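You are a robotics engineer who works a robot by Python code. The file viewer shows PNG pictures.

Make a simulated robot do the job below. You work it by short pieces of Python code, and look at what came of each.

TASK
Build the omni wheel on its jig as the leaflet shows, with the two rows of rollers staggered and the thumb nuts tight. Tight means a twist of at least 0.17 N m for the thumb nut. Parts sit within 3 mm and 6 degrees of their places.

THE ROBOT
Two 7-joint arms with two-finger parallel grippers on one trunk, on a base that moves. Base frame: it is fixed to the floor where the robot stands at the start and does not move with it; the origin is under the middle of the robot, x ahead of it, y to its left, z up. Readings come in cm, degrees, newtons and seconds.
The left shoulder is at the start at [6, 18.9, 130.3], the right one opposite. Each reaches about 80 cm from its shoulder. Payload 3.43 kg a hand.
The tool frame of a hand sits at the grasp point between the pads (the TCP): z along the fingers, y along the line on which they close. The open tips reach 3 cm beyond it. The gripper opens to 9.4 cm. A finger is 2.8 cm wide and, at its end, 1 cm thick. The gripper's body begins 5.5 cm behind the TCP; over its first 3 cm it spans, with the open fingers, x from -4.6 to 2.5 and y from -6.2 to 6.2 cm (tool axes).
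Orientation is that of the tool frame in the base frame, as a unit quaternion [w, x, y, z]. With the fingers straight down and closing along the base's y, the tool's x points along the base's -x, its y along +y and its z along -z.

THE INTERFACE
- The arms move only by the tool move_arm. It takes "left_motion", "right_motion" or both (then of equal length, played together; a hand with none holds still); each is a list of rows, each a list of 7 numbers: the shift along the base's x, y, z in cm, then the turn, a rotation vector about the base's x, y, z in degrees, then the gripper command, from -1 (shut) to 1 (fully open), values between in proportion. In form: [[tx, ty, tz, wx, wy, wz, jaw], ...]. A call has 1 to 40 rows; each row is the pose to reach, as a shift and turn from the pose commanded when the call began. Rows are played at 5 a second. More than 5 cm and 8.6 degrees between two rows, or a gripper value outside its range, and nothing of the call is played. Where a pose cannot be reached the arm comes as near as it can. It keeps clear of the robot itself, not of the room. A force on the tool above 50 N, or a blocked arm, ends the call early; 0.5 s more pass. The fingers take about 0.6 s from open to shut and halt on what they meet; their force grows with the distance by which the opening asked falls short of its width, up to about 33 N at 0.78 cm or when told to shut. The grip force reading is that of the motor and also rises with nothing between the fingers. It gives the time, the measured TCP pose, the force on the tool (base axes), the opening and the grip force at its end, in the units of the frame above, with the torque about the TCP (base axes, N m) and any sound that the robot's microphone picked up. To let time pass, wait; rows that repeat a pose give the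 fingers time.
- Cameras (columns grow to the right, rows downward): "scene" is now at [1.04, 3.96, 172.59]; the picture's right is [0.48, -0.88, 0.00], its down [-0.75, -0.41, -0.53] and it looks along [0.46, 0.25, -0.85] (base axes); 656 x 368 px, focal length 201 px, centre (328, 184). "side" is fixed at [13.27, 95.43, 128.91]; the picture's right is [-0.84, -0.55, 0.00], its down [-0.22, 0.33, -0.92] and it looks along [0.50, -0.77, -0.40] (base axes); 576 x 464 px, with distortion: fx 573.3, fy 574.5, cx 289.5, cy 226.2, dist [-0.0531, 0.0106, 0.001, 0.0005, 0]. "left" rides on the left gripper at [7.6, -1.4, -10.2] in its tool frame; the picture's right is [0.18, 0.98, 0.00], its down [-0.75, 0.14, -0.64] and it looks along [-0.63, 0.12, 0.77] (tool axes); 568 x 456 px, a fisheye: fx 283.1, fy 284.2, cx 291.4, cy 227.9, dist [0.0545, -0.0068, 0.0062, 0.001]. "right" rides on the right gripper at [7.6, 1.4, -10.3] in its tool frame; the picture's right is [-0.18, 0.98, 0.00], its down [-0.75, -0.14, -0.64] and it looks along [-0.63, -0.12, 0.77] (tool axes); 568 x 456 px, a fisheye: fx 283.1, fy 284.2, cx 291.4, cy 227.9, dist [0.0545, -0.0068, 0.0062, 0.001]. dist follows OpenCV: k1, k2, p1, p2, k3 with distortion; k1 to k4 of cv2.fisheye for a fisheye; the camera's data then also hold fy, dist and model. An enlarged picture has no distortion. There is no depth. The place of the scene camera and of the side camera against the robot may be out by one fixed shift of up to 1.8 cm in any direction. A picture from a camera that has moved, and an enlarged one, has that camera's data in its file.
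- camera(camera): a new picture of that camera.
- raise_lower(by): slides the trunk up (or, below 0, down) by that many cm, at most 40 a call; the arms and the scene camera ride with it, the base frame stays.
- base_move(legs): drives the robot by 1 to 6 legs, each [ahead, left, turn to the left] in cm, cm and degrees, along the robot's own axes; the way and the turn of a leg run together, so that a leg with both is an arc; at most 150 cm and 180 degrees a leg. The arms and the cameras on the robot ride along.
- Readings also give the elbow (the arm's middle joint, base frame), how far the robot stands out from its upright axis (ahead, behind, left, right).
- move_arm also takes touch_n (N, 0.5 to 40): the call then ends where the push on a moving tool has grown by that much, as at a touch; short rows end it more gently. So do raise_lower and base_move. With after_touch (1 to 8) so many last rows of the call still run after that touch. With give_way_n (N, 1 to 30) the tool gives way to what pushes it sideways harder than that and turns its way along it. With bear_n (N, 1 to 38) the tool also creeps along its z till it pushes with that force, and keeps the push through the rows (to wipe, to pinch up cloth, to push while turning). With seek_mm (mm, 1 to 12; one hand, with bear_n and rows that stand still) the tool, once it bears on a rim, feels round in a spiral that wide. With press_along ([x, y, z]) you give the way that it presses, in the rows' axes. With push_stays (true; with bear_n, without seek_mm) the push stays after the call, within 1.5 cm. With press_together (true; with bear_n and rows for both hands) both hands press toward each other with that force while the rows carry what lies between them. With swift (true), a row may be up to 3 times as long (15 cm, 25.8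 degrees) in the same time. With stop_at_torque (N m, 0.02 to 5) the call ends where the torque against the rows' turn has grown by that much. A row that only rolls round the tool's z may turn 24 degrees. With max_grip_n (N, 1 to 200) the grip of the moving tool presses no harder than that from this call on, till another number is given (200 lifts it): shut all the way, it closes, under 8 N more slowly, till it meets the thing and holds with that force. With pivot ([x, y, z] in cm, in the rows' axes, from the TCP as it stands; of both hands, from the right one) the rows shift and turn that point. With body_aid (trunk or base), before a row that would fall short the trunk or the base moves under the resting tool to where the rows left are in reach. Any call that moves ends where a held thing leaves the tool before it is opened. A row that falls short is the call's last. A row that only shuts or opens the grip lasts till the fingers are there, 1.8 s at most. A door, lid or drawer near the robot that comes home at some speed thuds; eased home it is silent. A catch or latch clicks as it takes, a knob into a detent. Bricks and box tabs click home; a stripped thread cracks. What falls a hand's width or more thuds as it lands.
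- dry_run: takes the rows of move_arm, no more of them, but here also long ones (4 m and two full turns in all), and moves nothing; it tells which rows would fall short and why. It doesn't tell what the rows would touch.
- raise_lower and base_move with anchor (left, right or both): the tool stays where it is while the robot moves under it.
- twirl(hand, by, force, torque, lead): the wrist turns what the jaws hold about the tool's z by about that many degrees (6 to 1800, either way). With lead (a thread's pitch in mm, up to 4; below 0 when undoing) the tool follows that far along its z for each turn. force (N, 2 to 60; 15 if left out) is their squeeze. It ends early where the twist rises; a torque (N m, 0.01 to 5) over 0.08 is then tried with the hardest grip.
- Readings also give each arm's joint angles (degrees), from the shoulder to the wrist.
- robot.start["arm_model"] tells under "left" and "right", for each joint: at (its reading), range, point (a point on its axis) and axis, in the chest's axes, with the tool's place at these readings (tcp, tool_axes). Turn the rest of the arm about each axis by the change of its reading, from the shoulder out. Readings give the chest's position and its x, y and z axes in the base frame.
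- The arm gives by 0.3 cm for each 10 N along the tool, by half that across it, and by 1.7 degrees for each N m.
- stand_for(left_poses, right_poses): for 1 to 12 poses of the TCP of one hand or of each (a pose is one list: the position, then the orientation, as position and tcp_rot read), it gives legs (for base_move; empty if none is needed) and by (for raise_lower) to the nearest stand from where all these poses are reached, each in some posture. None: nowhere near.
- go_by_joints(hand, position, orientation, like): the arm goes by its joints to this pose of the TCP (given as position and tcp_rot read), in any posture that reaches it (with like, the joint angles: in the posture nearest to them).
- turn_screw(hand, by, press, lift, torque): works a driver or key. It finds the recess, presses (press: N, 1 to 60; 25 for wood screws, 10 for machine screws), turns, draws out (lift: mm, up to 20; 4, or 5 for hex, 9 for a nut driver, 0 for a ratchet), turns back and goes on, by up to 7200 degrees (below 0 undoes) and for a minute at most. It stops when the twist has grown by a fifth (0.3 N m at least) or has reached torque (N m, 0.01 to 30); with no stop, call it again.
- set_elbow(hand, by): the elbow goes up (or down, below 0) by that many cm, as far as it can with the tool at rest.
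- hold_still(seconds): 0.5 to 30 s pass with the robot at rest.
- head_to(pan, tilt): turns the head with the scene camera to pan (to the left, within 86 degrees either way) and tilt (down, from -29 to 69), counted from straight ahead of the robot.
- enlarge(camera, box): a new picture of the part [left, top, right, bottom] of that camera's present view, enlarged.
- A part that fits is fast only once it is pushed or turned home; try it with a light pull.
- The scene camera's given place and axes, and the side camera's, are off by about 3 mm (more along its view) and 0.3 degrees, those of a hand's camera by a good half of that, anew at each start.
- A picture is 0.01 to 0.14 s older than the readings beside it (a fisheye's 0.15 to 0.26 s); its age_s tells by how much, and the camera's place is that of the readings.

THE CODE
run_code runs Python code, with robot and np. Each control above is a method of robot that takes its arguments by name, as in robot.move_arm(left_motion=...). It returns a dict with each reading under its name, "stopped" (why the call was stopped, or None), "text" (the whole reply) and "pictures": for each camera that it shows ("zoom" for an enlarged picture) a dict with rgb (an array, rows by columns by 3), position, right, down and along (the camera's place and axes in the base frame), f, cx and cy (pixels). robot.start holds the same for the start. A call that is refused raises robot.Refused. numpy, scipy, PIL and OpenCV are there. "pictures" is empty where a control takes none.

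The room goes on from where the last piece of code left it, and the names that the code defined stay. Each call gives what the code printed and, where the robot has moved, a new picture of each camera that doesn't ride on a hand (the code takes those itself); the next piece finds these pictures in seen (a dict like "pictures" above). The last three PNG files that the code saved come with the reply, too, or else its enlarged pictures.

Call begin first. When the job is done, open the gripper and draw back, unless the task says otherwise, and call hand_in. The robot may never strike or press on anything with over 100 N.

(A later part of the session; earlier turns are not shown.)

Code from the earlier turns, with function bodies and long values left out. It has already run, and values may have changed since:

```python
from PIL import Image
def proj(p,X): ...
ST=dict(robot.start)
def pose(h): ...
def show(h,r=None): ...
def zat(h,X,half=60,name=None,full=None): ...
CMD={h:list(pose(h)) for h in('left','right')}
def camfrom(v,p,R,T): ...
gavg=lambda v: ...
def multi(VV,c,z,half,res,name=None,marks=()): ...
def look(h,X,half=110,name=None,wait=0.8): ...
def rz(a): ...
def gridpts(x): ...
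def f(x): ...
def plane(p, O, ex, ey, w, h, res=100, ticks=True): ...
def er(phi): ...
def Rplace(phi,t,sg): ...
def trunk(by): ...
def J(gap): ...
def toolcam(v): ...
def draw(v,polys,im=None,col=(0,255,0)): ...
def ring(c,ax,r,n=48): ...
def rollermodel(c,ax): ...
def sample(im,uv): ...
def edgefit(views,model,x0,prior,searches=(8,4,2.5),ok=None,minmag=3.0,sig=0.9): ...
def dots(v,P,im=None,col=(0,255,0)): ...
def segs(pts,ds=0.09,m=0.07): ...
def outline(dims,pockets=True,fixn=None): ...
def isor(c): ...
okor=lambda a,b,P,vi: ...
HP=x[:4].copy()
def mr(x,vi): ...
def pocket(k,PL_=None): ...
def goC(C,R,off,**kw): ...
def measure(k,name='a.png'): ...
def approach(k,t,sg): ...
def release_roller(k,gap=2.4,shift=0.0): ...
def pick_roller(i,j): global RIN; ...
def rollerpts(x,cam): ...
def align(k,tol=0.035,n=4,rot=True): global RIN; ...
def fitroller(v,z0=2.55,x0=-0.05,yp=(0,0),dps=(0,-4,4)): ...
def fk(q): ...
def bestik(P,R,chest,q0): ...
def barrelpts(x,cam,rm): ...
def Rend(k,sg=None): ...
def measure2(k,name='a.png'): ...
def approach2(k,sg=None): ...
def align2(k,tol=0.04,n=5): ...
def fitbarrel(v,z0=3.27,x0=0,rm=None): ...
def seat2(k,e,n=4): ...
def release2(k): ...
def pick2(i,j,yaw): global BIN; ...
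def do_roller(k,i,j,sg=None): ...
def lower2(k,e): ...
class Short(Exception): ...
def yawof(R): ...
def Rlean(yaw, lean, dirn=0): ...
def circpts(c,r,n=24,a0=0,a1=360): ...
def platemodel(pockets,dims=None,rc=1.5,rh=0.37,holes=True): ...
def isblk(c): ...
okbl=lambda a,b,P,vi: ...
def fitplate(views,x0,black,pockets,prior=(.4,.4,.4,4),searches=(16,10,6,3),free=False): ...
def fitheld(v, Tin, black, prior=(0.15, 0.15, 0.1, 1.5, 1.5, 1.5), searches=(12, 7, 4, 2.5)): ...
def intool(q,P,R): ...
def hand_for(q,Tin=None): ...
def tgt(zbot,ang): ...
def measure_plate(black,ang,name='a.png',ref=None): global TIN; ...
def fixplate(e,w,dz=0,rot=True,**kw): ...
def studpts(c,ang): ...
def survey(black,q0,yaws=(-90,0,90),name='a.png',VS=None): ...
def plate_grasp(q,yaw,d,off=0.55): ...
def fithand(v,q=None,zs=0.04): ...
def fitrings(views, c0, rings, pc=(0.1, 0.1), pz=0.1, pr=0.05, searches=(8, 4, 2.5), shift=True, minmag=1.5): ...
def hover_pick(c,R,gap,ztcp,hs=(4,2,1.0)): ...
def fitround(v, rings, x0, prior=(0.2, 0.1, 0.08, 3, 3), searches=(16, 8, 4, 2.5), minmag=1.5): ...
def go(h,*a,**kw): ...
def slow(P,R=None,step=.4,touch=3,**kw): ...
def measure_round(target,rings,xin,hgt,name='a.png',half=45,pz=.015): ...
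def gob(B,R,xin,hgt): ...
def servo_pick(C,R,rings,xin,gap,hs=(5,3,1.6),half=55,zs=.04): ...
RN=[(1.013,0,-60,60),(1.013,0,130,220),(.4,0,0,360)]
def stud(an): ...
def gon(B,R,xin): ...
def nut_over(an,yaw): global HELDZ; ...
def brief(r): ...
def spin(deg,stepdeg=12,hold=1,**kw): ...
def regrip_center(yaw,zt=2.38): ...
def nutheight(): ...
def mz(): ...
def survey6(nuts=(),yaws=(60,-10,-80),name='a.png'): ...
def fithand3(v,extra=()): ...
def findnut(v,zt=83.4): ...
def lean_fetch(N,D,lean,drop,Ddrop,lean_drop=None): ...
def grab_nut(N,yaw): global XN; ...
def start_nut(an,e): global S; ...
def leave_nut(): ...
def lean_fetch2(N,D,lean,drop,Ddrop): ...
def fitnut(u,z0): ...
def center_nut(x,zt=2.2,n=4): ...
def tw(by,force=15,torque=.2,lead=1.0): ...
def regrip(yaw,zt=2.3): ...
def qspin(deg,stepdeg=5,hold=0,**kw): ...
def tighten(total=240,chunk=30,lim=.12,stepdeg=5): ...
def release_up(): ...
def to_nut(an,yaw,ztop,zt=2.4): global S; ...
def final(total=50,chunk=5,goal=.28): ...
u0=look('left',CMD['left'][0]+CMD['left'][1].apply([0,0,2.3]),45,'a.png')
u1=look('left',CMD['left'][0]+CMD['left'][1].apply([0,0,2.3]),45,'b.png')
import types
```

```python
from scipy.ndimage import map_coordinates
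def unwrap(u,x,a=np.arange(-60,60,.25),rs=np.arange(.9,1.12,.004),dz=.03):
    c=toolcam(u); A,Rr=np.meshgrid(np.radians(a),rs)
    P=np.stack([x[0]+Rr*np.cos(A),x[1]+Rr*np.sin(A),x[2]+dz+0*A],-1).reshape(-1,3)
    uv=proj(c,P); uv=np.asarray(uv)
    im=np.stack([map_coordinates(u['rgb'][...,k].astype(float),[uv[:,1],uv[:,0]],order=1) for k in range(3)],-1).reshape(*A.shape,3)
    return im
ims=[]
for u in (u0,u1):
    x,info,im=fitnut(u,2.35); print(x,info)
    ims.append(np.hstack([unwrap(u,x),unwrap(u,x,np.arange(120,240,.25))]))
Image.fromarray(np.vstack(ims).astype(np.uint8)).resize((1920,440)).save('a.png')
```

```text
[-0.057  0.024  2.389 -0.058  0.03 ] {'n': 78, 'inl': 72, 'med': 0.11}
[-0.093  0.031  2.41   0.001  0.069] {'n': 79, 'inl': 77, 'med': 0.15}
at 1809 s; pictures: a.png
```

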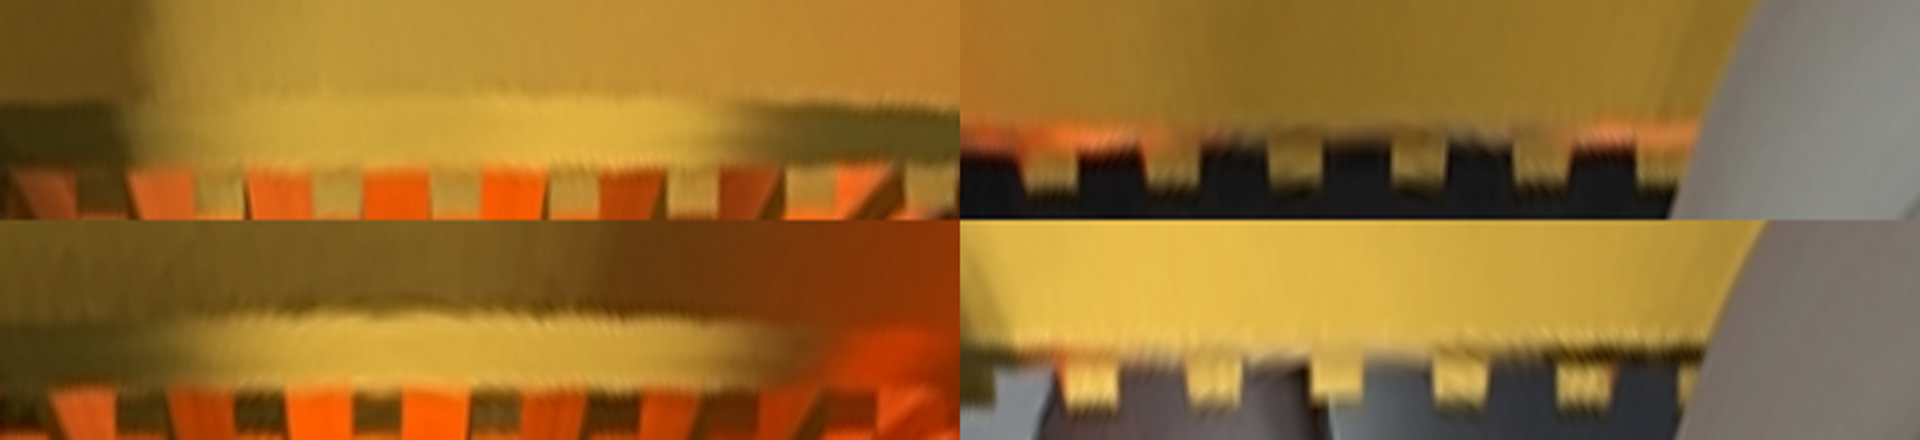

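```python
def ribphase(u,x):
    a=np.arange(-45,45,.25)
    im=unwrap(u,x,a,np.arange(1.075,1.105,.004)).mean(0)
    s=im[:,1]/(im[:,0]+20)     # rib tops are yellower than the orange-lit wall
    z1=np.sum((s-s.mean())*np.exp(1j*np.radians(a)*24))/len(a)/max(s.std(),1e-6)
    a2=np.arange(135,210,.25); im=unwrap(u,x,a2,np.arange(1.05,1.075,.004)).mean(0)
    s=(im[:,0]-im[:,2])/(im.sum(1)+30)
    z2=np.sum((s-s.mean())*np.exp(1j*np.radians(a2)*24))/len(a2)/max(s.std(),1e-6)
    return np.degrees(np.angle(z1))/24,abs(z1),np.degrees(np.angle(z2))/24,abs(z2)
for u in (u0,u1):
    x,info,im=fitnut(u,2.35); print(np.round(ribphase(u,x),2))
def tracked(n=8,chunk=3,stepdeg=1.5,zt=2.35,top=.36):
    out=[]; ims=[]
    for i in range(n+1):
        if i: r=qspin(chunk,stepdeg,stop_at_torque=.35)
        m=ST['left_moment'][2]
        u=look('left',CMD['left'][0]+CMD['left'][1].apply([0,0,zt]),45,wait=0)
        x,info,im=fitnut(u,zt); ph=ribphase(u,x); yaw=yawof(pose('left')[1])
        ims.append(np.hstack([unwrap(u,x),unwrap(u,x,np.arange(120,240,.25))])[20:])
        print(i,'yaw %.1f'%yaw,'Mz',m,'gap',ST['left_finger_gap'],'ribs',np.round(ph,2),'world %.1f'%((ph[2]-yaw)%15),'t',ST['time'])
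        out.append((yaw,m,ph))
        if i and (r['stopped'] or r.get('heard') or m>top): print(r['stopped']); break
    Image.fromarray(np.vstack(ims).astype(np.uint8)).resize((1440,50*len(ims))).save('a.png')
    return out
x=regrip(75,2.33)
r=go('left',None,None,jaw=-1,hold=5,max_grip_n=200,quiet=True); show('left')
o=tracked(8)
```

```text
[-3.35  0.64 -2.59  0.34]
[1.97 0.54 2.26 0.61]
[0.016 0.115 3.122 0.013 0.012] {'n': 79, 'inl': 79, 'med': 0.15}
[-0.06   0.037  2.293  0.009 -0.011] {'n': 80, 'inl': 79, 'med': 0.15}
[ 0.02   0.044  2.315  0.003 -0.014] {'n': 80, 'inl': 80, 'med': 0.14}
left p [50.34 24.28 92.12] ypr [75.46  0.09  0.07] F [0.7, 0.2, 0.2] M [-0.02, 0.01, -0.02] gap 2.1 g 33.0 stop: None t 1826.3
0 yaw 75.5 Mz -0.02 gap 2.1 ribs [-0.5   0.44  6.96  0.39] world 6.5 t 1826.3
1 yaw 72.5 Mz 0.14 gap 2.1 ribs [-2.47  0.41  5.22  0.47] world 7.7 t 1827.1
2 yaw 69.6 Mz 0.07 gap 2.1 ribs [-5.91  0.43  2.26  0.43] world 7.6 t 1827.8
3 yaw 66.7 Mz 0.07 gap 2.1 ribs [ 6.96  0.32 -0.41  0.23] world 7.8 t 1828.5
4 yaw 63.6 Mz 0.15 gap 2.09 ribs [4.73 0.37 4.58 0.08] world 1.0 t 1829.2
5 yaw 60.7 Mz 0.14 gap 2.03 ribs [0.78 0.43 1.43 0.39] world 0.8 t 1829.9
6 yaw 57.8 Mz 0.22 gap 2.03 ribs [-1.44  0.41 -0.64  0.49] world 1.6 t 1830.5
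7 yaw 54.9 Mz 0.23 gap 2.04 ribs [-3.07  0.47 -2.65  0.57] world 2.5 t 1831.2
8 yaw 51.8 Mz 0.2 gap 2.03 ribs [-5.61  0.49 -5.01  0.6 ] world 3.2 t 1831.8
at 1832 s; pictures: scene, side, a.png
```

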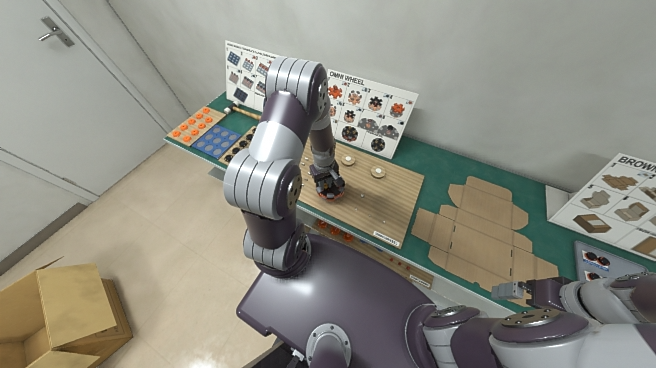

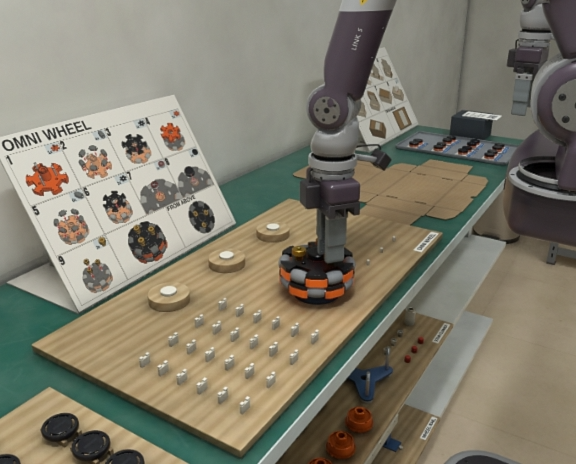

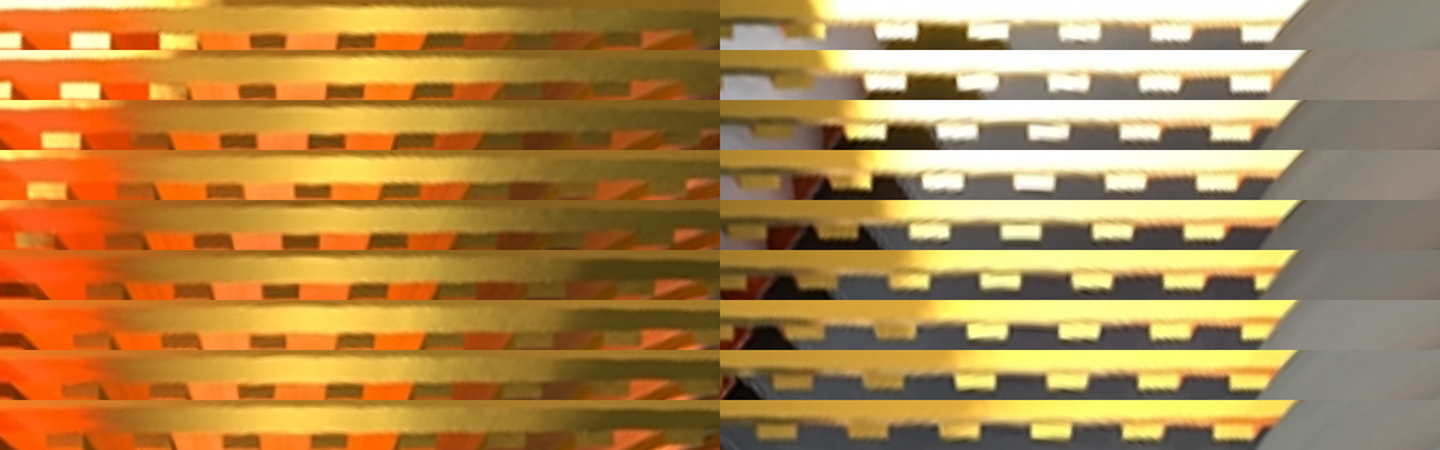

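```python
def tracked(n=8,chunk=3,stepdeg=1.5,zt=2.35,top=.36):
    out=[]; ims=[]; prev=None; nut=0
    for i in range(n+1):
        if i: r=qspin(chunk,stepdeg,stop_at_torque=.35)
        m=ST['left_moment'][2]
        u=look('left',CMD['left'][0]+CMD['left'][1].apply([0,0,zt]),45,wait=0)
        x,info,im=fitnut(u,zt); ph=ribphase(u,x); yaw=yawof(pose('left')[1])
        ims.append(np.hstack([unwrap(u,x),unwrap(u,x,np.arange(120,240,.25))])[20:])
        print(i,'yaw %.1f'%yaw,'Mz',m,'Fz',ST['left_contact_force'][2],'gap',ST['left_finger_gap'],'ribs',np.round(ph,2),'world %.1f %.1f'%((ph[0]-yaw)%7.5,(ph[2]-yaw)%7.5),'t',ST['time'])
        out.append((yaw,m,ph))
        if i and (r['stopped'] or r.get('heard') or m>top): print(r['stopped']); break
    Image.fromarray(np.vstack(ims).astype(np.uint8)).resize((1440,50*len(ims))).save('a.png')
    return out
release_up()
x=to_nut(45,100,89.8,2.33)
r=go('left',None,None,jaw=-1,hold=5,max_grip_n=200,quiet=True); show('left')
o=tracked(14,chunk=5,stepdeg=2.5)
```

```text
[-0.07  -0.073  3.242 -0.004  0.038] {'n': 80, 'inl': 80, 'med': 0.15}
[ 0.003  0.033  2.346 -0.005  0.053] {'n': 80, 'inl': 80, 'med': 0.13}
left p [55.34 25.66 92.04] ypr [99.98 -0.31 -0.19] F [-0.5, -0.1, 0.1] M [0.03, -0.02, -0.01] gap 3.03 g 0.1 stop: None t 1845.0
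left p [55.34 25.62 92.04] ypr [99.98 -0.31 -0.19] F [-0.3, 0.7, 0.1] M [0.02, 0.02, 0.0] gap 2.08 g 33.3 stop: None t 1846.6
0 yaw 100.0 Mz 0.0 Fz 0.1 gap 2.08 ribs [-2.89  0.62 -0.01  0.06] world 2.1 5.0 t 1846.6
1 yaw 95.5 Mz 0.07 Fz 2.8 gap 2.08 ribs [-5.37  0.62  1.75  0.19] world 4.1 3.7 t 1847.3
2 yaw 90.5 Mz 0.1 Fz 2.6 gap 2.07 ribs [ 4.87  0.59 -2.21  0.33] world 4.4 4.8 t 1847.9
3 yaw 85.4 Mz 0.09 Fz 1.4 gap 2.04 ribs [ 0.27  0.53 -7.02  0.45] world 4.9 5.1 t 1848.7
4 yaw 80.3 Mz 0.11 Fz 2.3 gap 2.04 ribs [-0.06  0.53  6.59  0.36] world 2.1 1.2 t 1849.5
5 yaw 75.6 Mz 0.13 Fz 1.8 gap 2.04 ribs [-0.47  0.55  6.72  0.28] world 6.4 6.1 t 1850.3
6 yaw 70.2 Mz 0.08 Fz 1.3 gap 2.02 ribs [-2.15  0.59 -6.24  0.06] world 2.6 6.0 t 1851.3
7 yaw 65.8 Mz 0.16 Fz 2.7 gap 2.03 ribs [-4.48  0.61 -4.44  0.39] world 4.8 4.8 t 1851.9
8 yaw 60.4 Mz 0.16 Fz 2.2 gap 2.02 ribs [4.96 0.58 5.06 0.57] world 4.5 4.6 t 1852.6
9 yaw 55.3 Mz 0.09 Fz -0.2 gap 2.05 ribs [-0.6   0.63 -0.24  0.66] world 4.1 4.5 t 1853.5
10 yaw 50.4 Mz 0.14 Fz 2.5 gap 2.06 ribs [-3.44  0.63 -3.13  0.66] world 6.1 6.5 t 1854.3
11 yaw 45.8 Mz 0.2 Fz -0.2 gap 2.06 ribs [-4.4   0.64 -4.11  0.64] world 2.3 2.6 t 1854.9
12 yaw 40.7 Mz 0.23 Fz 2.2 gap 2.06 ribs [-4.66  0.63 -4.14  0.64] world 7.1 0.2 t 1855.6
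13 yaw 35.5 Mz 0.21 Fz -0.8 gap 2.06 ribs [-4.73  0.62 -4.31  0.63] world 4.7 5.2 t 1856.4
14 yaw 30.5 Mz 0.2 Fz 0.0 gap 2.07 ribs [-5.6   0.6  -5.31  0.63] world 1.4 1.7 t 1857.1
at 1857 s; pictures: scene, side, a.png
```

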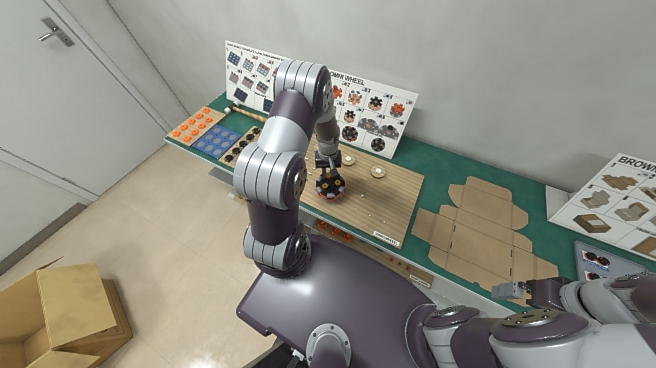

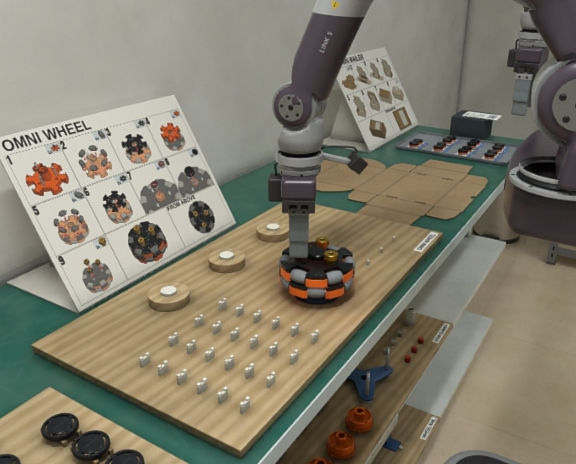

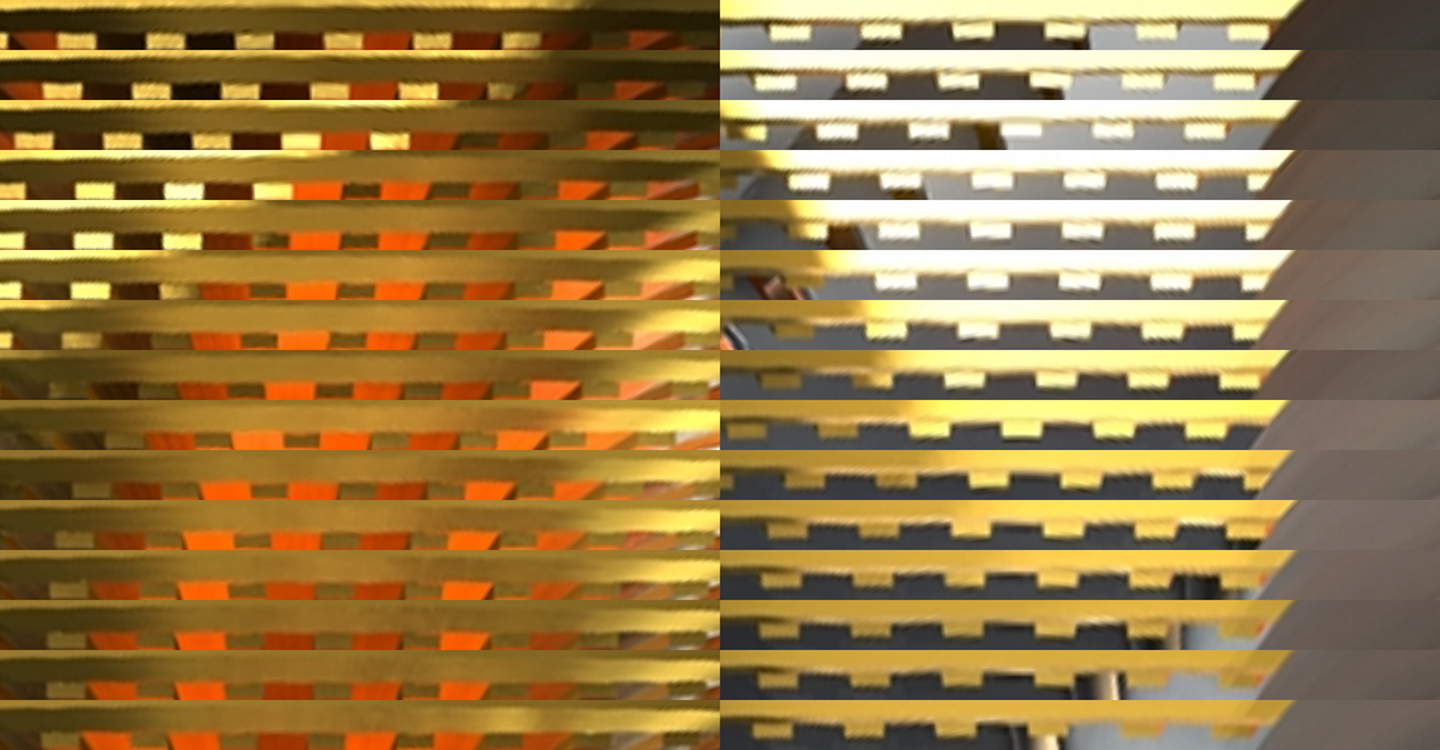

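```python
o=tracked(7,chunk=5,stepdeg=2.5,top=.30)
```

```text
0 yaw 30.5 Mz 0.2 Fz 0.0 gap 2.07 ribs [-5.61  0.6  -5.32  0.63] world 1.4 1.7 t 1857.1
1 yaw 25.7 Mz 0.25 Fz 0.4 gap 2.07 ribs [-6.13  0.58 -5.83  0.62] world 5.7 6.0 t 1857.7
2 yaw 20.6 Mz 0.24 Fz 0.1 gap 2.07 ribs [ 7.3   0.61 -7.42  0.62] world 1.7 2.0 t 1858.4
3 yaw 15.6 Mz 0.2 Fz 2.8 gap 2.07 ribs [6.18 0.6  6.42 0.63] world 5.6 5.8 t 1859.2
4 yaw 10.4 Mz 0.16 Fz 0.1 gap 2.07 ribs [1.71 0.61 2.15 0.64] world 6.3 6.7 t 1859.9
5 yaw 5.5 Mz 0.11 Fz -0.9 gap 2.05 ribs [-2.91  0.64 -2.75  0.64] world 6.6 6.8 t 1860.6
6 yaw 0.5 Mz 0.09 Fz 0.3 gap 2.05 ribs [-6.35  0.63 -6.04  0.62] world 0.7 1.0 t 1861.2
7 yaw -4.6 Mz 0.11 Fz 0.2 gap 2.04 ribs [2.01 0.64 1.92 0.55] world 6.6 6.5 t 1862.0
at 1862 s; pictures: scene, side, a.png
```

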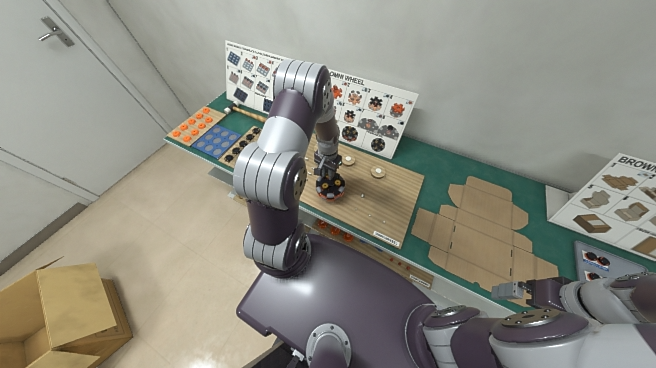

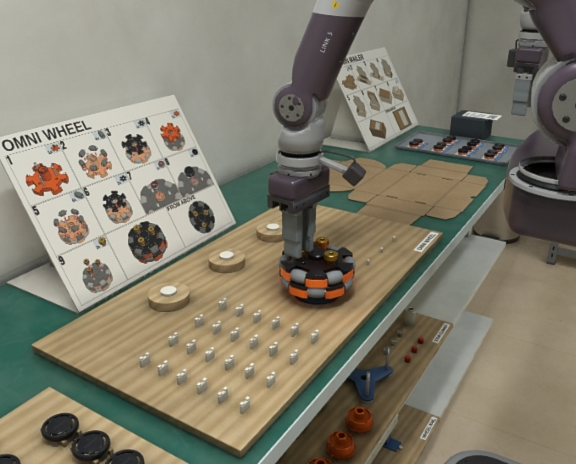

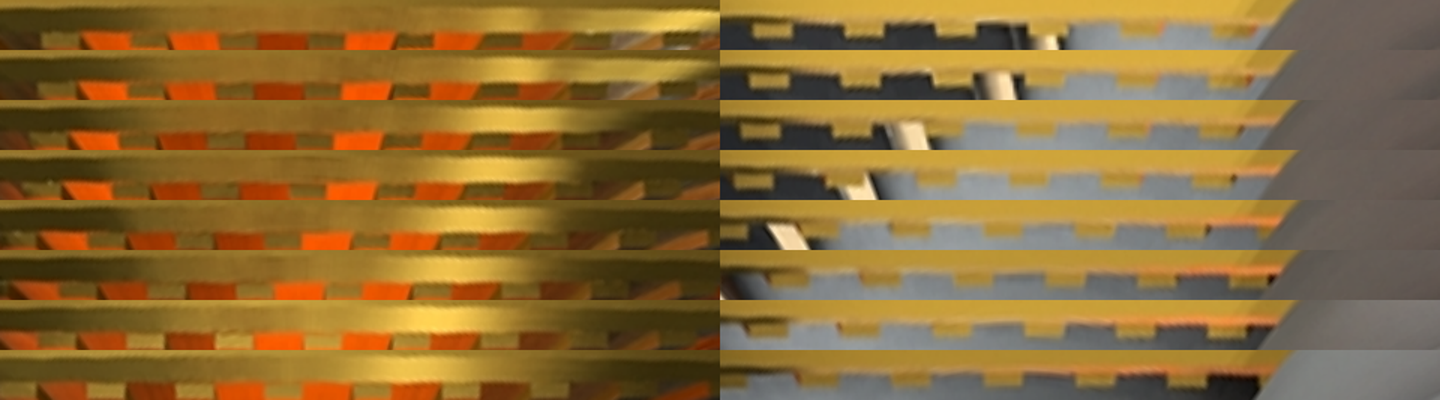

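```python
release_up()
x=to_nut(285,110,89.8,2.33)
r=go('left',None,None,jaw=-1,hold=5,max_grip_n=200,quiet=True); show('left')
o=tracked(20,chunk=5,stepdeg=2.5,top=.31)
```

```text
[-0.    -0.062  3.369  0.009  0.018] {'n': 80, 'inl': 80, 'med': 0.16}
[-0.048 -0.013  2.297  0.     0.017] {'n': 80, 'inl': 80, 'med': 0.11}
[-0.009  0.037  2.342  0.001  0.017] {'n': 80, 'inl': 80, 'med': 0.09}
left p [54.02 20.53 92.14] ypr [110.04   0.07   0.09] F [-0.4, 0.7, -0.1] M [0.03, 0.0, 0.02] gap 2.95 g 0.1 stop: None t 1878.6
left p [54.04 20.56 92.16] ypr [110.04  -0.09   0.07] F [-1.1, -1.1, -0.7] M [0.0, -0.03, 0.01] gap 2.05 g 33.3 stop: None t 1880.2
0 yaw 110.0 Mz 0.01 Fz -0.7 gap 2.05 ribs [-5.59  0.62  1.77  0.4 ] world 4.4 4.2 t 1880.2
1 yaw 105.4 Mz 0.1 Fz 2.5 gap 2.05 ribs [ 7.1   0.61 -0.79  0.38] world 6.7 6.3 t 1880.9
2 yaw 100.3 Mz 0.14 Fz 1.3 gap 2.05 ribs [ 1.06  0.61 -6.84  0.31] world 5.8 5.4 t 1881.7
3 yaw 95.2 Mz 0.14 Fz 0.1 gap 2.05 ribs [ 0.21  0.54 -7.2   0.26] world 2.5 2.6 t 1882.5
4 yaw 89.9 Mz 0.11 Fz 0.1 gap 2.05 ribs [-0.8   0.46  6.95  0.39] world 6.8 7.0 t 1883.4
5 yaw 85.2 Mz 0.18 Fz 0.9 gap 2.05 ribs [-0.95  0.42  6.74  0.35] world 3.8 4.0 t 1884.1
6 yaw 80.4 Mz 0.22 Fz 1.5 gap 2.05 ribs [-1.06  0.37  7.1   0.41] world 1.0 1.7 t 1884.8
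7 yaw 75.2 Mz 0.16 Fz 1.3 gap 2.04 ribs [-4.89  0.42  3.69  0.47] world 2.4 3.5 t 1885.7
8 yaw 70.2 Mz 0.14 Fz 1.7 gap 2.04 ribs [ 5.88  0.48 -0.46  0.4 ] world 3.2 4.3 t 1886.4
9 yaw 65.3 Mz 0.15 Fz 3.5 gap 2.05 ribs [ 2.6   0.48 -4.04  0.3 ] world 4.8 5.6 t 1887.1
10 yaw 60.4 Mz 0.17 Fz 2.0 gap 2.07 ribs [-2.47  0.49  4.84  0.17] world 4.6 4.4 t 1887.9
11 yaw 55.3 Mz 0.22 Fz 3.6 gap 2.07 ribs [-5.    0.5   3.42  0.1 ] world 7.2 0.6 t 1888.6
12 yaw 50.4 Mz 0.23 Fz 2.7 gap 2.07 ribs [-5.62  0.51 -1.71  0.12] world 4.0 0.4 t 1889.3
13 yaw 45.5 Mz 0.24 Fz 2.0 gap 2.08 ribs [-6.82  0.54 -6.15  0.35] world 0.1 0.8 t 1889.9
14 yaw 40.3 Mz 0.21 Fz -0.3 gap 2.08 ribs [-7.15  0.58 -6.37  0.5 ] world 5.0 5.8 t 1890.7
15 yaw 35.4 Mz 0.24 Fz 0.2 gap 2.08 ribs [6.84 0.59 7.33 0.55] world 1.5 1.9 t 1891.4
16 yaw 30.6 Mz 0.2 Fz 2.3 gap 2.08 ribs [4.44 0.62 5.04 0.61] world 3.8 4.4 t 1892.0
17 yaw 25.4 Mz 0.1 Fz 2.8 gap 2.06 ribs [0.27 0.6  0.74 0.62] world 4.9 5.3 t 1892.7
18 yaw 20.4 Mz 0.14 Fz 2.6 gap 2.07 ribs [-4.37  0.6  -3.9   0.6 ] world 5.2 5.7 t 1893.4
19 yaw 15.3 Mz 0.14 Fz -0.3 gap 2.06 ribs [5.6  0.64 6.07 0.55] world 5.3 5.8 t 1894.0
20 yaw 10.2 Mz 0.19 Fz -0.9 gap 2.06 ribs [-0.06  0.65  0.12  0.57] world 4.7 4.9 t 1894.8
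at 1895 s; pictures: scene, side, a.png
```

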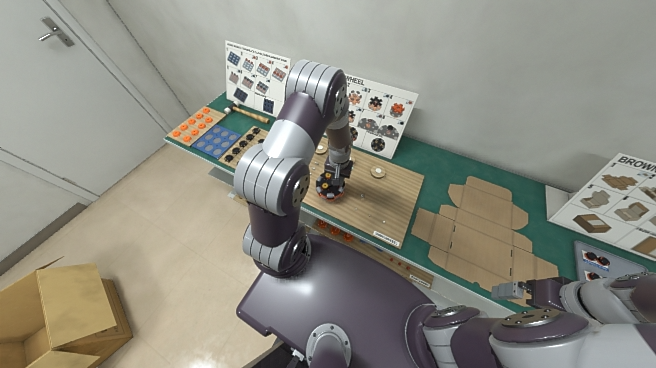

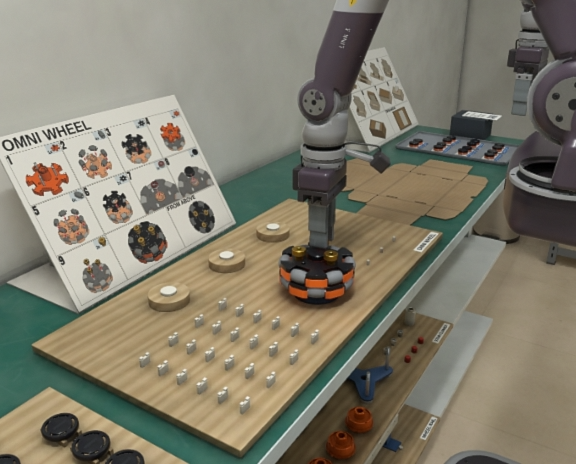

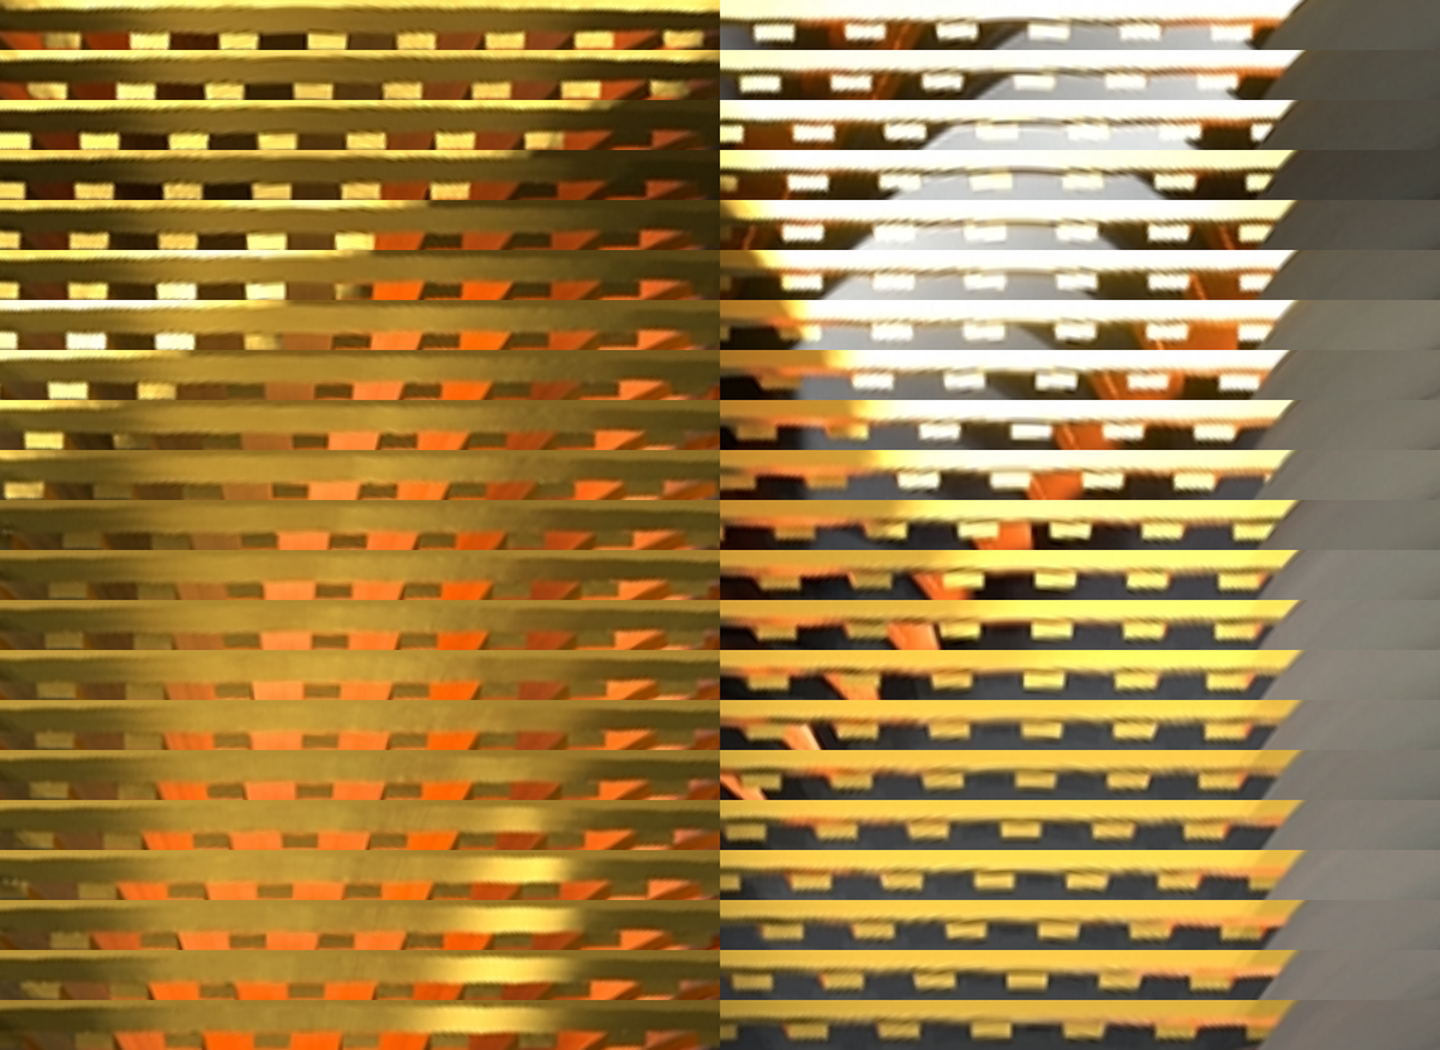

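```python
r=qspin(60,4,stop_at_torque=.3); print(r['stopped'],ST['left_moment'],ST['left_finger_gap'])
o=tracked(12,chunk=4,stepdeg=2,top=.33)
```

```text
None [0.0, 0.02, 0.17] 2.03
0 yaw -49.6 Mz 0.17 Fz -0.1 gap 2.03 ribs [5.11 0.64 5.12 0.56] world 2.3 2.3 t 1898.0
1 yaw -53.6 Mz 0.13 Fz 0.2 gap 2.06 ribs [0.05 0.64 0.44 0.59] world 1.1 1.5 t 1898.7
2 yaw -57.7 Mz 0.2 Fz 1.3 gap 2.06 ribs [-3.08  0.65 -2.74  0.57] world 2.2 2.5 t 1899.4
3 yaw -61.4 Mz 0.29 Fz 0.5 gap 2.07 ribs [-6.26  0.65 -5.75  0.54] world 2.7 3.2 t 1900.0
4 yaw -65.8 Mz 0.19 Fz 0.4 gap 2.07 ribs [4.61 0.64 5.   0.58] world 2.9 3.3 t 1900.9
5 yaw -70.0 Mz 0.18 Fz 1.5 gap 2.09 ribs [1.59 0.65 2.1  0.61] world 4.0 4.6 t 1901.6
6 yaw -74.0 Mz 0.13 Fz 2.1 gap 2.09 ribs [-2.26  0.65 -2.1   0.64] world 4.2 4.4 t 1902.4
7 yaw -77.7 Mz 0.11 Fz 0.5 gap 2.07 ribs [-4.73  0.65 -4.16  0.6 ] world 5.4 6.0 t 1903.0
8 yaw -82.0 Mz 0.13 Fz 2.7 gap 2.06 ribs [5.45 0.64 6.25 0.58] world 4.9 5.7 t 1903.7
9 yaw -85.5 Mz 0.19 Fz 2.7 gap 2.06 ribs [2.55 0.64 3.3  0.61] world 5.6 6.3 t 1904.3
10 yaw -89.7 Mz 0.19 Fz 1.7 gap 2.03 ribs [-0.92  0.65 -0.34  0.6 ] world 6.3 6.8 t 1904.9
11 yaw -93.6 Mz 0.15 Fz 2.6 gap 2.02 ribs [-4.74  0.64 -4.06  0.6 ] world 6.4 7.1 t 1905.5
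12 yaw -97.5 Mz 0.12 Fz -0.2 gap 2.02 ribs [5.9  0.63 6.59 0.6 ] world 5.9 6.6 t 1906.3
at 1906 s; pictures: scene, side, a.png
```

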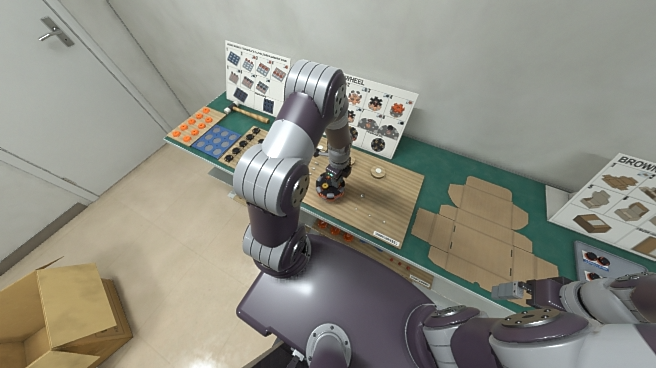

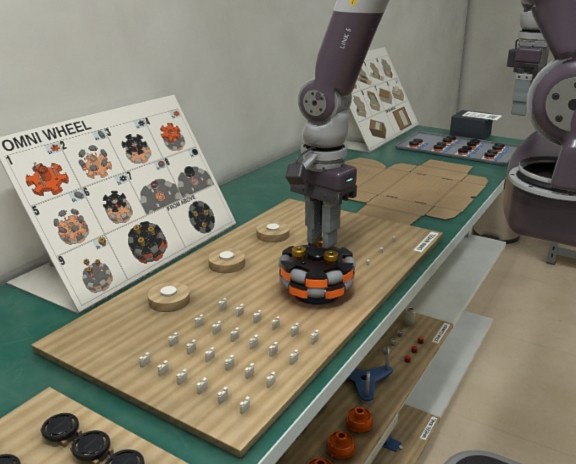

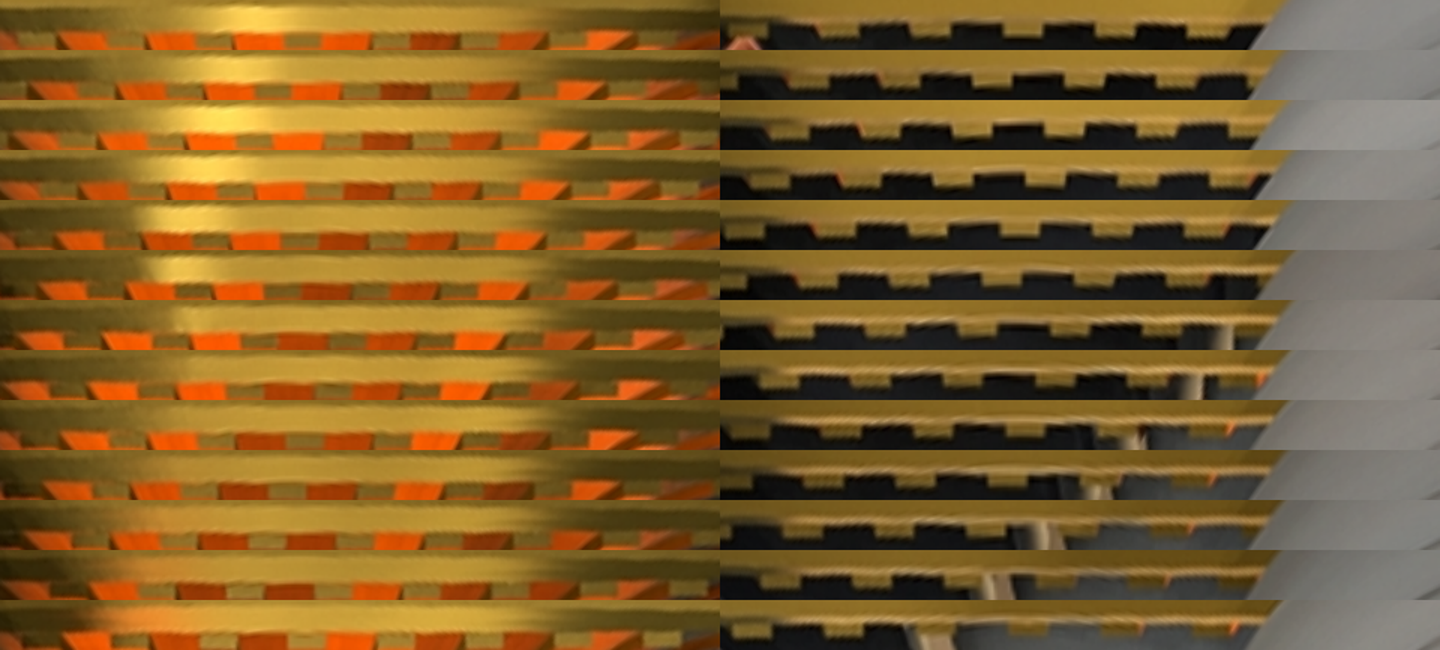

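```python
for an in (165,45):
    release_up()
    x=to_nut(an,90,89.78,2.33)
    r=go('left',None,None,jaw=-1,hold=5,max_grip_n=200,quiet=True); show('left')
    r=qspin(60,4,stop_at_torque=.3); print(r['stopped'],ST['left_moment'],ST['left_finger_gap'])
    o=tracked(14,chunk=4,stepdeg=2,top=.33)
```

```text
[ 0.099  0.072  3.172  0.032 -0.02 ] {'n': 80, 'inl': 80, 'med': 0.14}
[ 0.005 -0.024  2.367  0.051  0.013] {'n': 80, 'inl': 80, 'med': 0.07}
left p [50.22 24.34 92.23] ypr [90.16 -0.    0.16] F [-0.7, 0.5, -0.7] M [0.02, 0.01, 0.03] gap 3.03 g 0.1 stop: None t 1923.5
left p [50.23 24.35 92.2 ] ypr [90.16  0.08  0.08] F [0.8, 0.3, 1.2] M [-0.01, -0.01, 0.03] gap 2.03 g 33.2 stop: None t 1925.1
None [-0.01, -0.03, 0.22] 2.06
0 yaw 30.7 Mz 0.22 Fz 0.2 gap 2.06 ribs [-5.46  0.55 -5.21  0.56] world 1.3 1.5 t 1929.6
1 yaw 26.8 Mz 0.18 Fz -0.3 gap 2.06 ribs [5.36 0.56 5.33 0.49] world 1.0 1.0 t 1930.3
2 yaw 22.8 Mz 0.17 Fz -0.4 gap 2.08 ribs [1.79 0.56 1.77 0.37] world 1.4 1.4 t 1930.9
3 yaw 18.4 Mz 0.13 Fz 0.3 gap 2.03 ribs [-2.75  0.52 -2.71  0.35] world 1.3 1.4 t 1931.6
4 yaw 14.6 Mz 0.08 Fz -0.1 gap 2.03 ribs [-5.31  0.5  -5.72  0.32] world 2.6 2.2 t 1932.2
5 yaw 10.6 Mz 0.13 Fz 0.7 gap 2.02 ribs [4.88 0.5  2.27 0.13] world 1.8 6.7 t 1932.9
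6 yaw 6.8 Mz 0.15 Fz 1.2 gap 2.05 ribs [0.89 0.55 0.95 0.06] world 1.6 1.7 t 1933.6
7 yaw 2.3 Mz 0.13 Fz 3.0 gap 2.05 ribs [-2.95  0.53 -3.08  0.14] world 2.3 2.1 t 1934.4
8 yaw -1.4 Mz 0.19 Fz 1.7 gap 2.06 ribs [-4.88  0.56 -4.74  0.16] world 4.0 4.1 t 1935.0
9 yaw -5.4 Mz 0.15 Fz 1.8 gap 2.06 ribs [6.62 0.57 6.96 0.11] world 4.5 4.8 t 1935.6
10 yaw -9.6 Mz 0.05 Fz 1.3 gap 2.03 ribs [1.56 0.61 2.86 0.15] world 3.7 5.0 t 1936.4
11 yaw -13.4 Mz 0.16 Fz -1.0 gap 2.06 ribs [-1.97  0.59 -1.42  0.17] world 4.0 4.5 t 1937.2
12 yaw -17.1 Mz 0.22 Fz 0.6 gap 2.07 ribs [-4.08  0.58 -3.97  0.14] world 5.6 5.7 t 1937.8
13 yaw -21.4 Mz 0.26 Fz 0.1 gap 2.07 ribs [6.81 0.6  6.38 0.14] world 5.7 5.3 t 1938.5
14 yaw -25.4 Mz 0.21 Fz -0.3 gap 2.06 ribs [3.65 0.6  2.53 0.14] world 6.6 5.5 t 1939.2
[-0.022  0.082  3.165  0.013  0.04 ] {'n': 80, 'inl': 80, 'med': 0.11}
[-0.093 -0.017  2.331  0.038  0.073] {'n': 80, 'inl': 80, 'med': 0.13}
[0.109 0.037 2.269 0.031 0.059] {'n': 80, 'inl': 80, 'med': 0.13}
[-0.    -0.011  2.351  0.028  0.069] {'n': 80, 'inl': 80, 'med': 0.12}
left p [55.29 25.57 92.08] ypr [89.68 -0.57  0.08] F [0.5, -0.7, -0.4] M [0.0, 0.03, 0.04] gap 2.98 g 0.0 stop: None t 1957.7
left p [55.31 25.54 92.08] ypr [89.59 -0.49  0.16] F [0.8, 1.1, -0.6] M [0.02, -0.02, -0.02] gap 2.08 g 32.8 stop: None t 1959.2
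None [-0.09, -0.08, 0.17] 2.05
0 yaw 29.9 Mz 0.17 Fz 0.3 gap 2.05 ribs [-2.24  0.62 -1.89  0.62] world 5.4 5.7 t 1964.6
1 yaw 26.0 Mz 0.18 Fz -0.5 gap 2.04 ribs [-6.42  0.57 -5.93  0.63] world 5.1 5.6 t 1965.4
2 yaw 21.8 Mz 0.11 Fz -1.3 gap 2.04 ribs [4.66 0.56 4.97 0.63] world 5.4 5.7 t 1966.5
3 yaw 18.2 Mz 0.06 Fz 0.2 gap 2.05 ribs [1.1  0.61 1.5  0.6 ] world 5.4 5.8 t 1967.4
4 yaw 14.4 Mz 0.17 Fz -0.5 gap 2.06 ribs [-0.98  0.62 -0.52  0.63] world 7.2 0.1 t 1968.1
5 yaw 10.3 Mz 0.23 Fz -0.4 gap 2.07 ribs [-4.42  0.63 -4.    0.64] world 0.3 0.7 t 1968.7
6 yaw 6.2 Mz 0.2 Fz -0.3 gap 2.07 ribs [6.51 0.62 6.73 0.62] world 0.3 0.5 t 1969.5
7 yaw 1.9 Mz 0.16 Fz 0.1 gap 2.07 ribs [2.99 0.61 3.38 0.59] world 1.0 1.4 t 1970.3
8 yaw -1.8 Mz 0.16 Fz -1.1 gap 2.08 ribs [1.17 0.62 1.43 0.59] world 3.0 3.3 t 1971.0
9 yaw -6.0 Mz 0.12 Fz 0.2 gap 2.07 ribs [-2.34  0.62 -2.27  0.59] world 3.6 3.7 t 1971.6
10 yaw -10.1 Mz 0.06 Fz 0.7 gap 2.04 ribs [-7.26  0.61 -6.96  0.52] world 2.8 3.1 t 1972.3
11 yaw -13.9 Mz 0.1 Fz 0.4 gap 2.03 ribs [4.84 0.61 4.85 0.5 ] world 3.7 3.7 t 1972.9
12 yaw -17.8 Mz 0.17 Fz -0.3 gap 2.04 ribs [0.73 0.61 0.5  0.51] world 3.6 3.3 t 1973.5
13 yaw -21.7 Mz 0.2 Fz -0.1 gap 2.04 ribs [-2.99  0.58 -3.26  0.4 ] world 3.7 3.4 t 1974.3
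14 yaw -25.9 Mz 0.13 Fz 0.0 gap 2.04 ribs [-6.78  0.58 -6.57  0.55] world 4.1 4.3 t 1975.0
at 1975 s; pictures: scene, side, a.png
```

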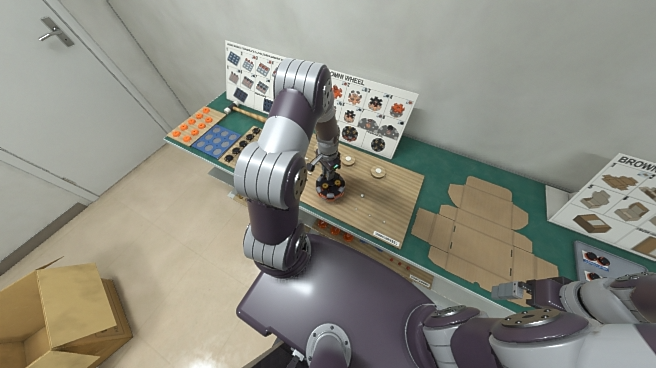

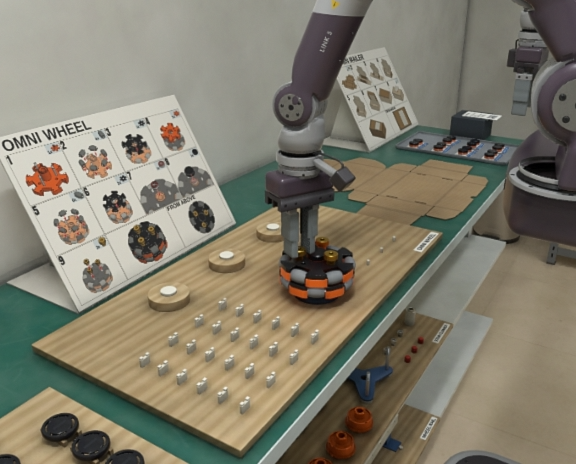

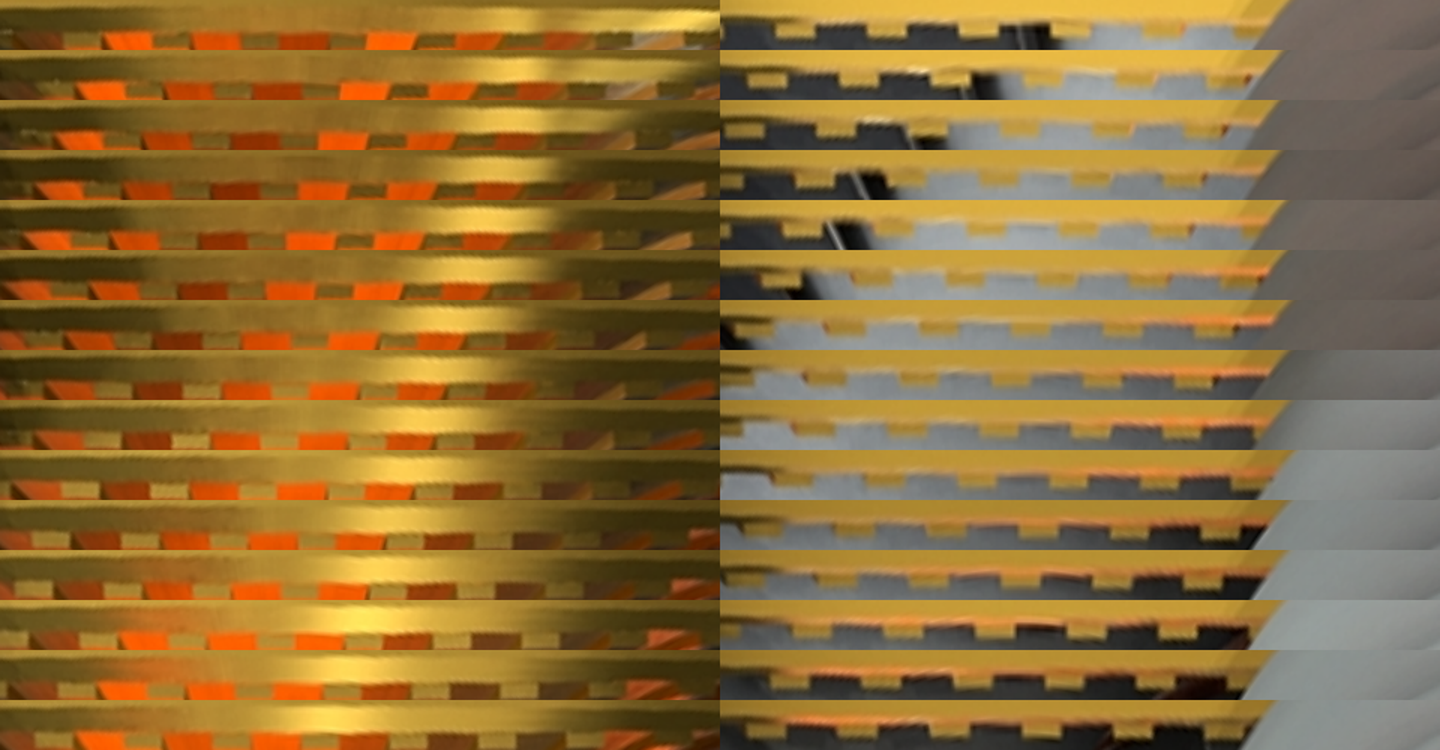

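```python
release_up()
x=survey6((285,45,165))
a=zat('side',np.r_[HP[:2],86.0],52,'b.png')
```

```text
plate [53.238 23.455 87.868 28.949  0.052 -0.08 ] studs [53.251 23.45  -0.025] {'n': 1699, 'inl': 1493, 'med': 0.22}
nut 285 [54.005 20.55  89.806] above plate 1.934
nut 45 [55.36  25.58  89.793] above plate 1.930
nut 165 [50.324 24.237 89.779] above plate 1.909
at 1991 s; pictures: scene, side, a.png, b.png
```

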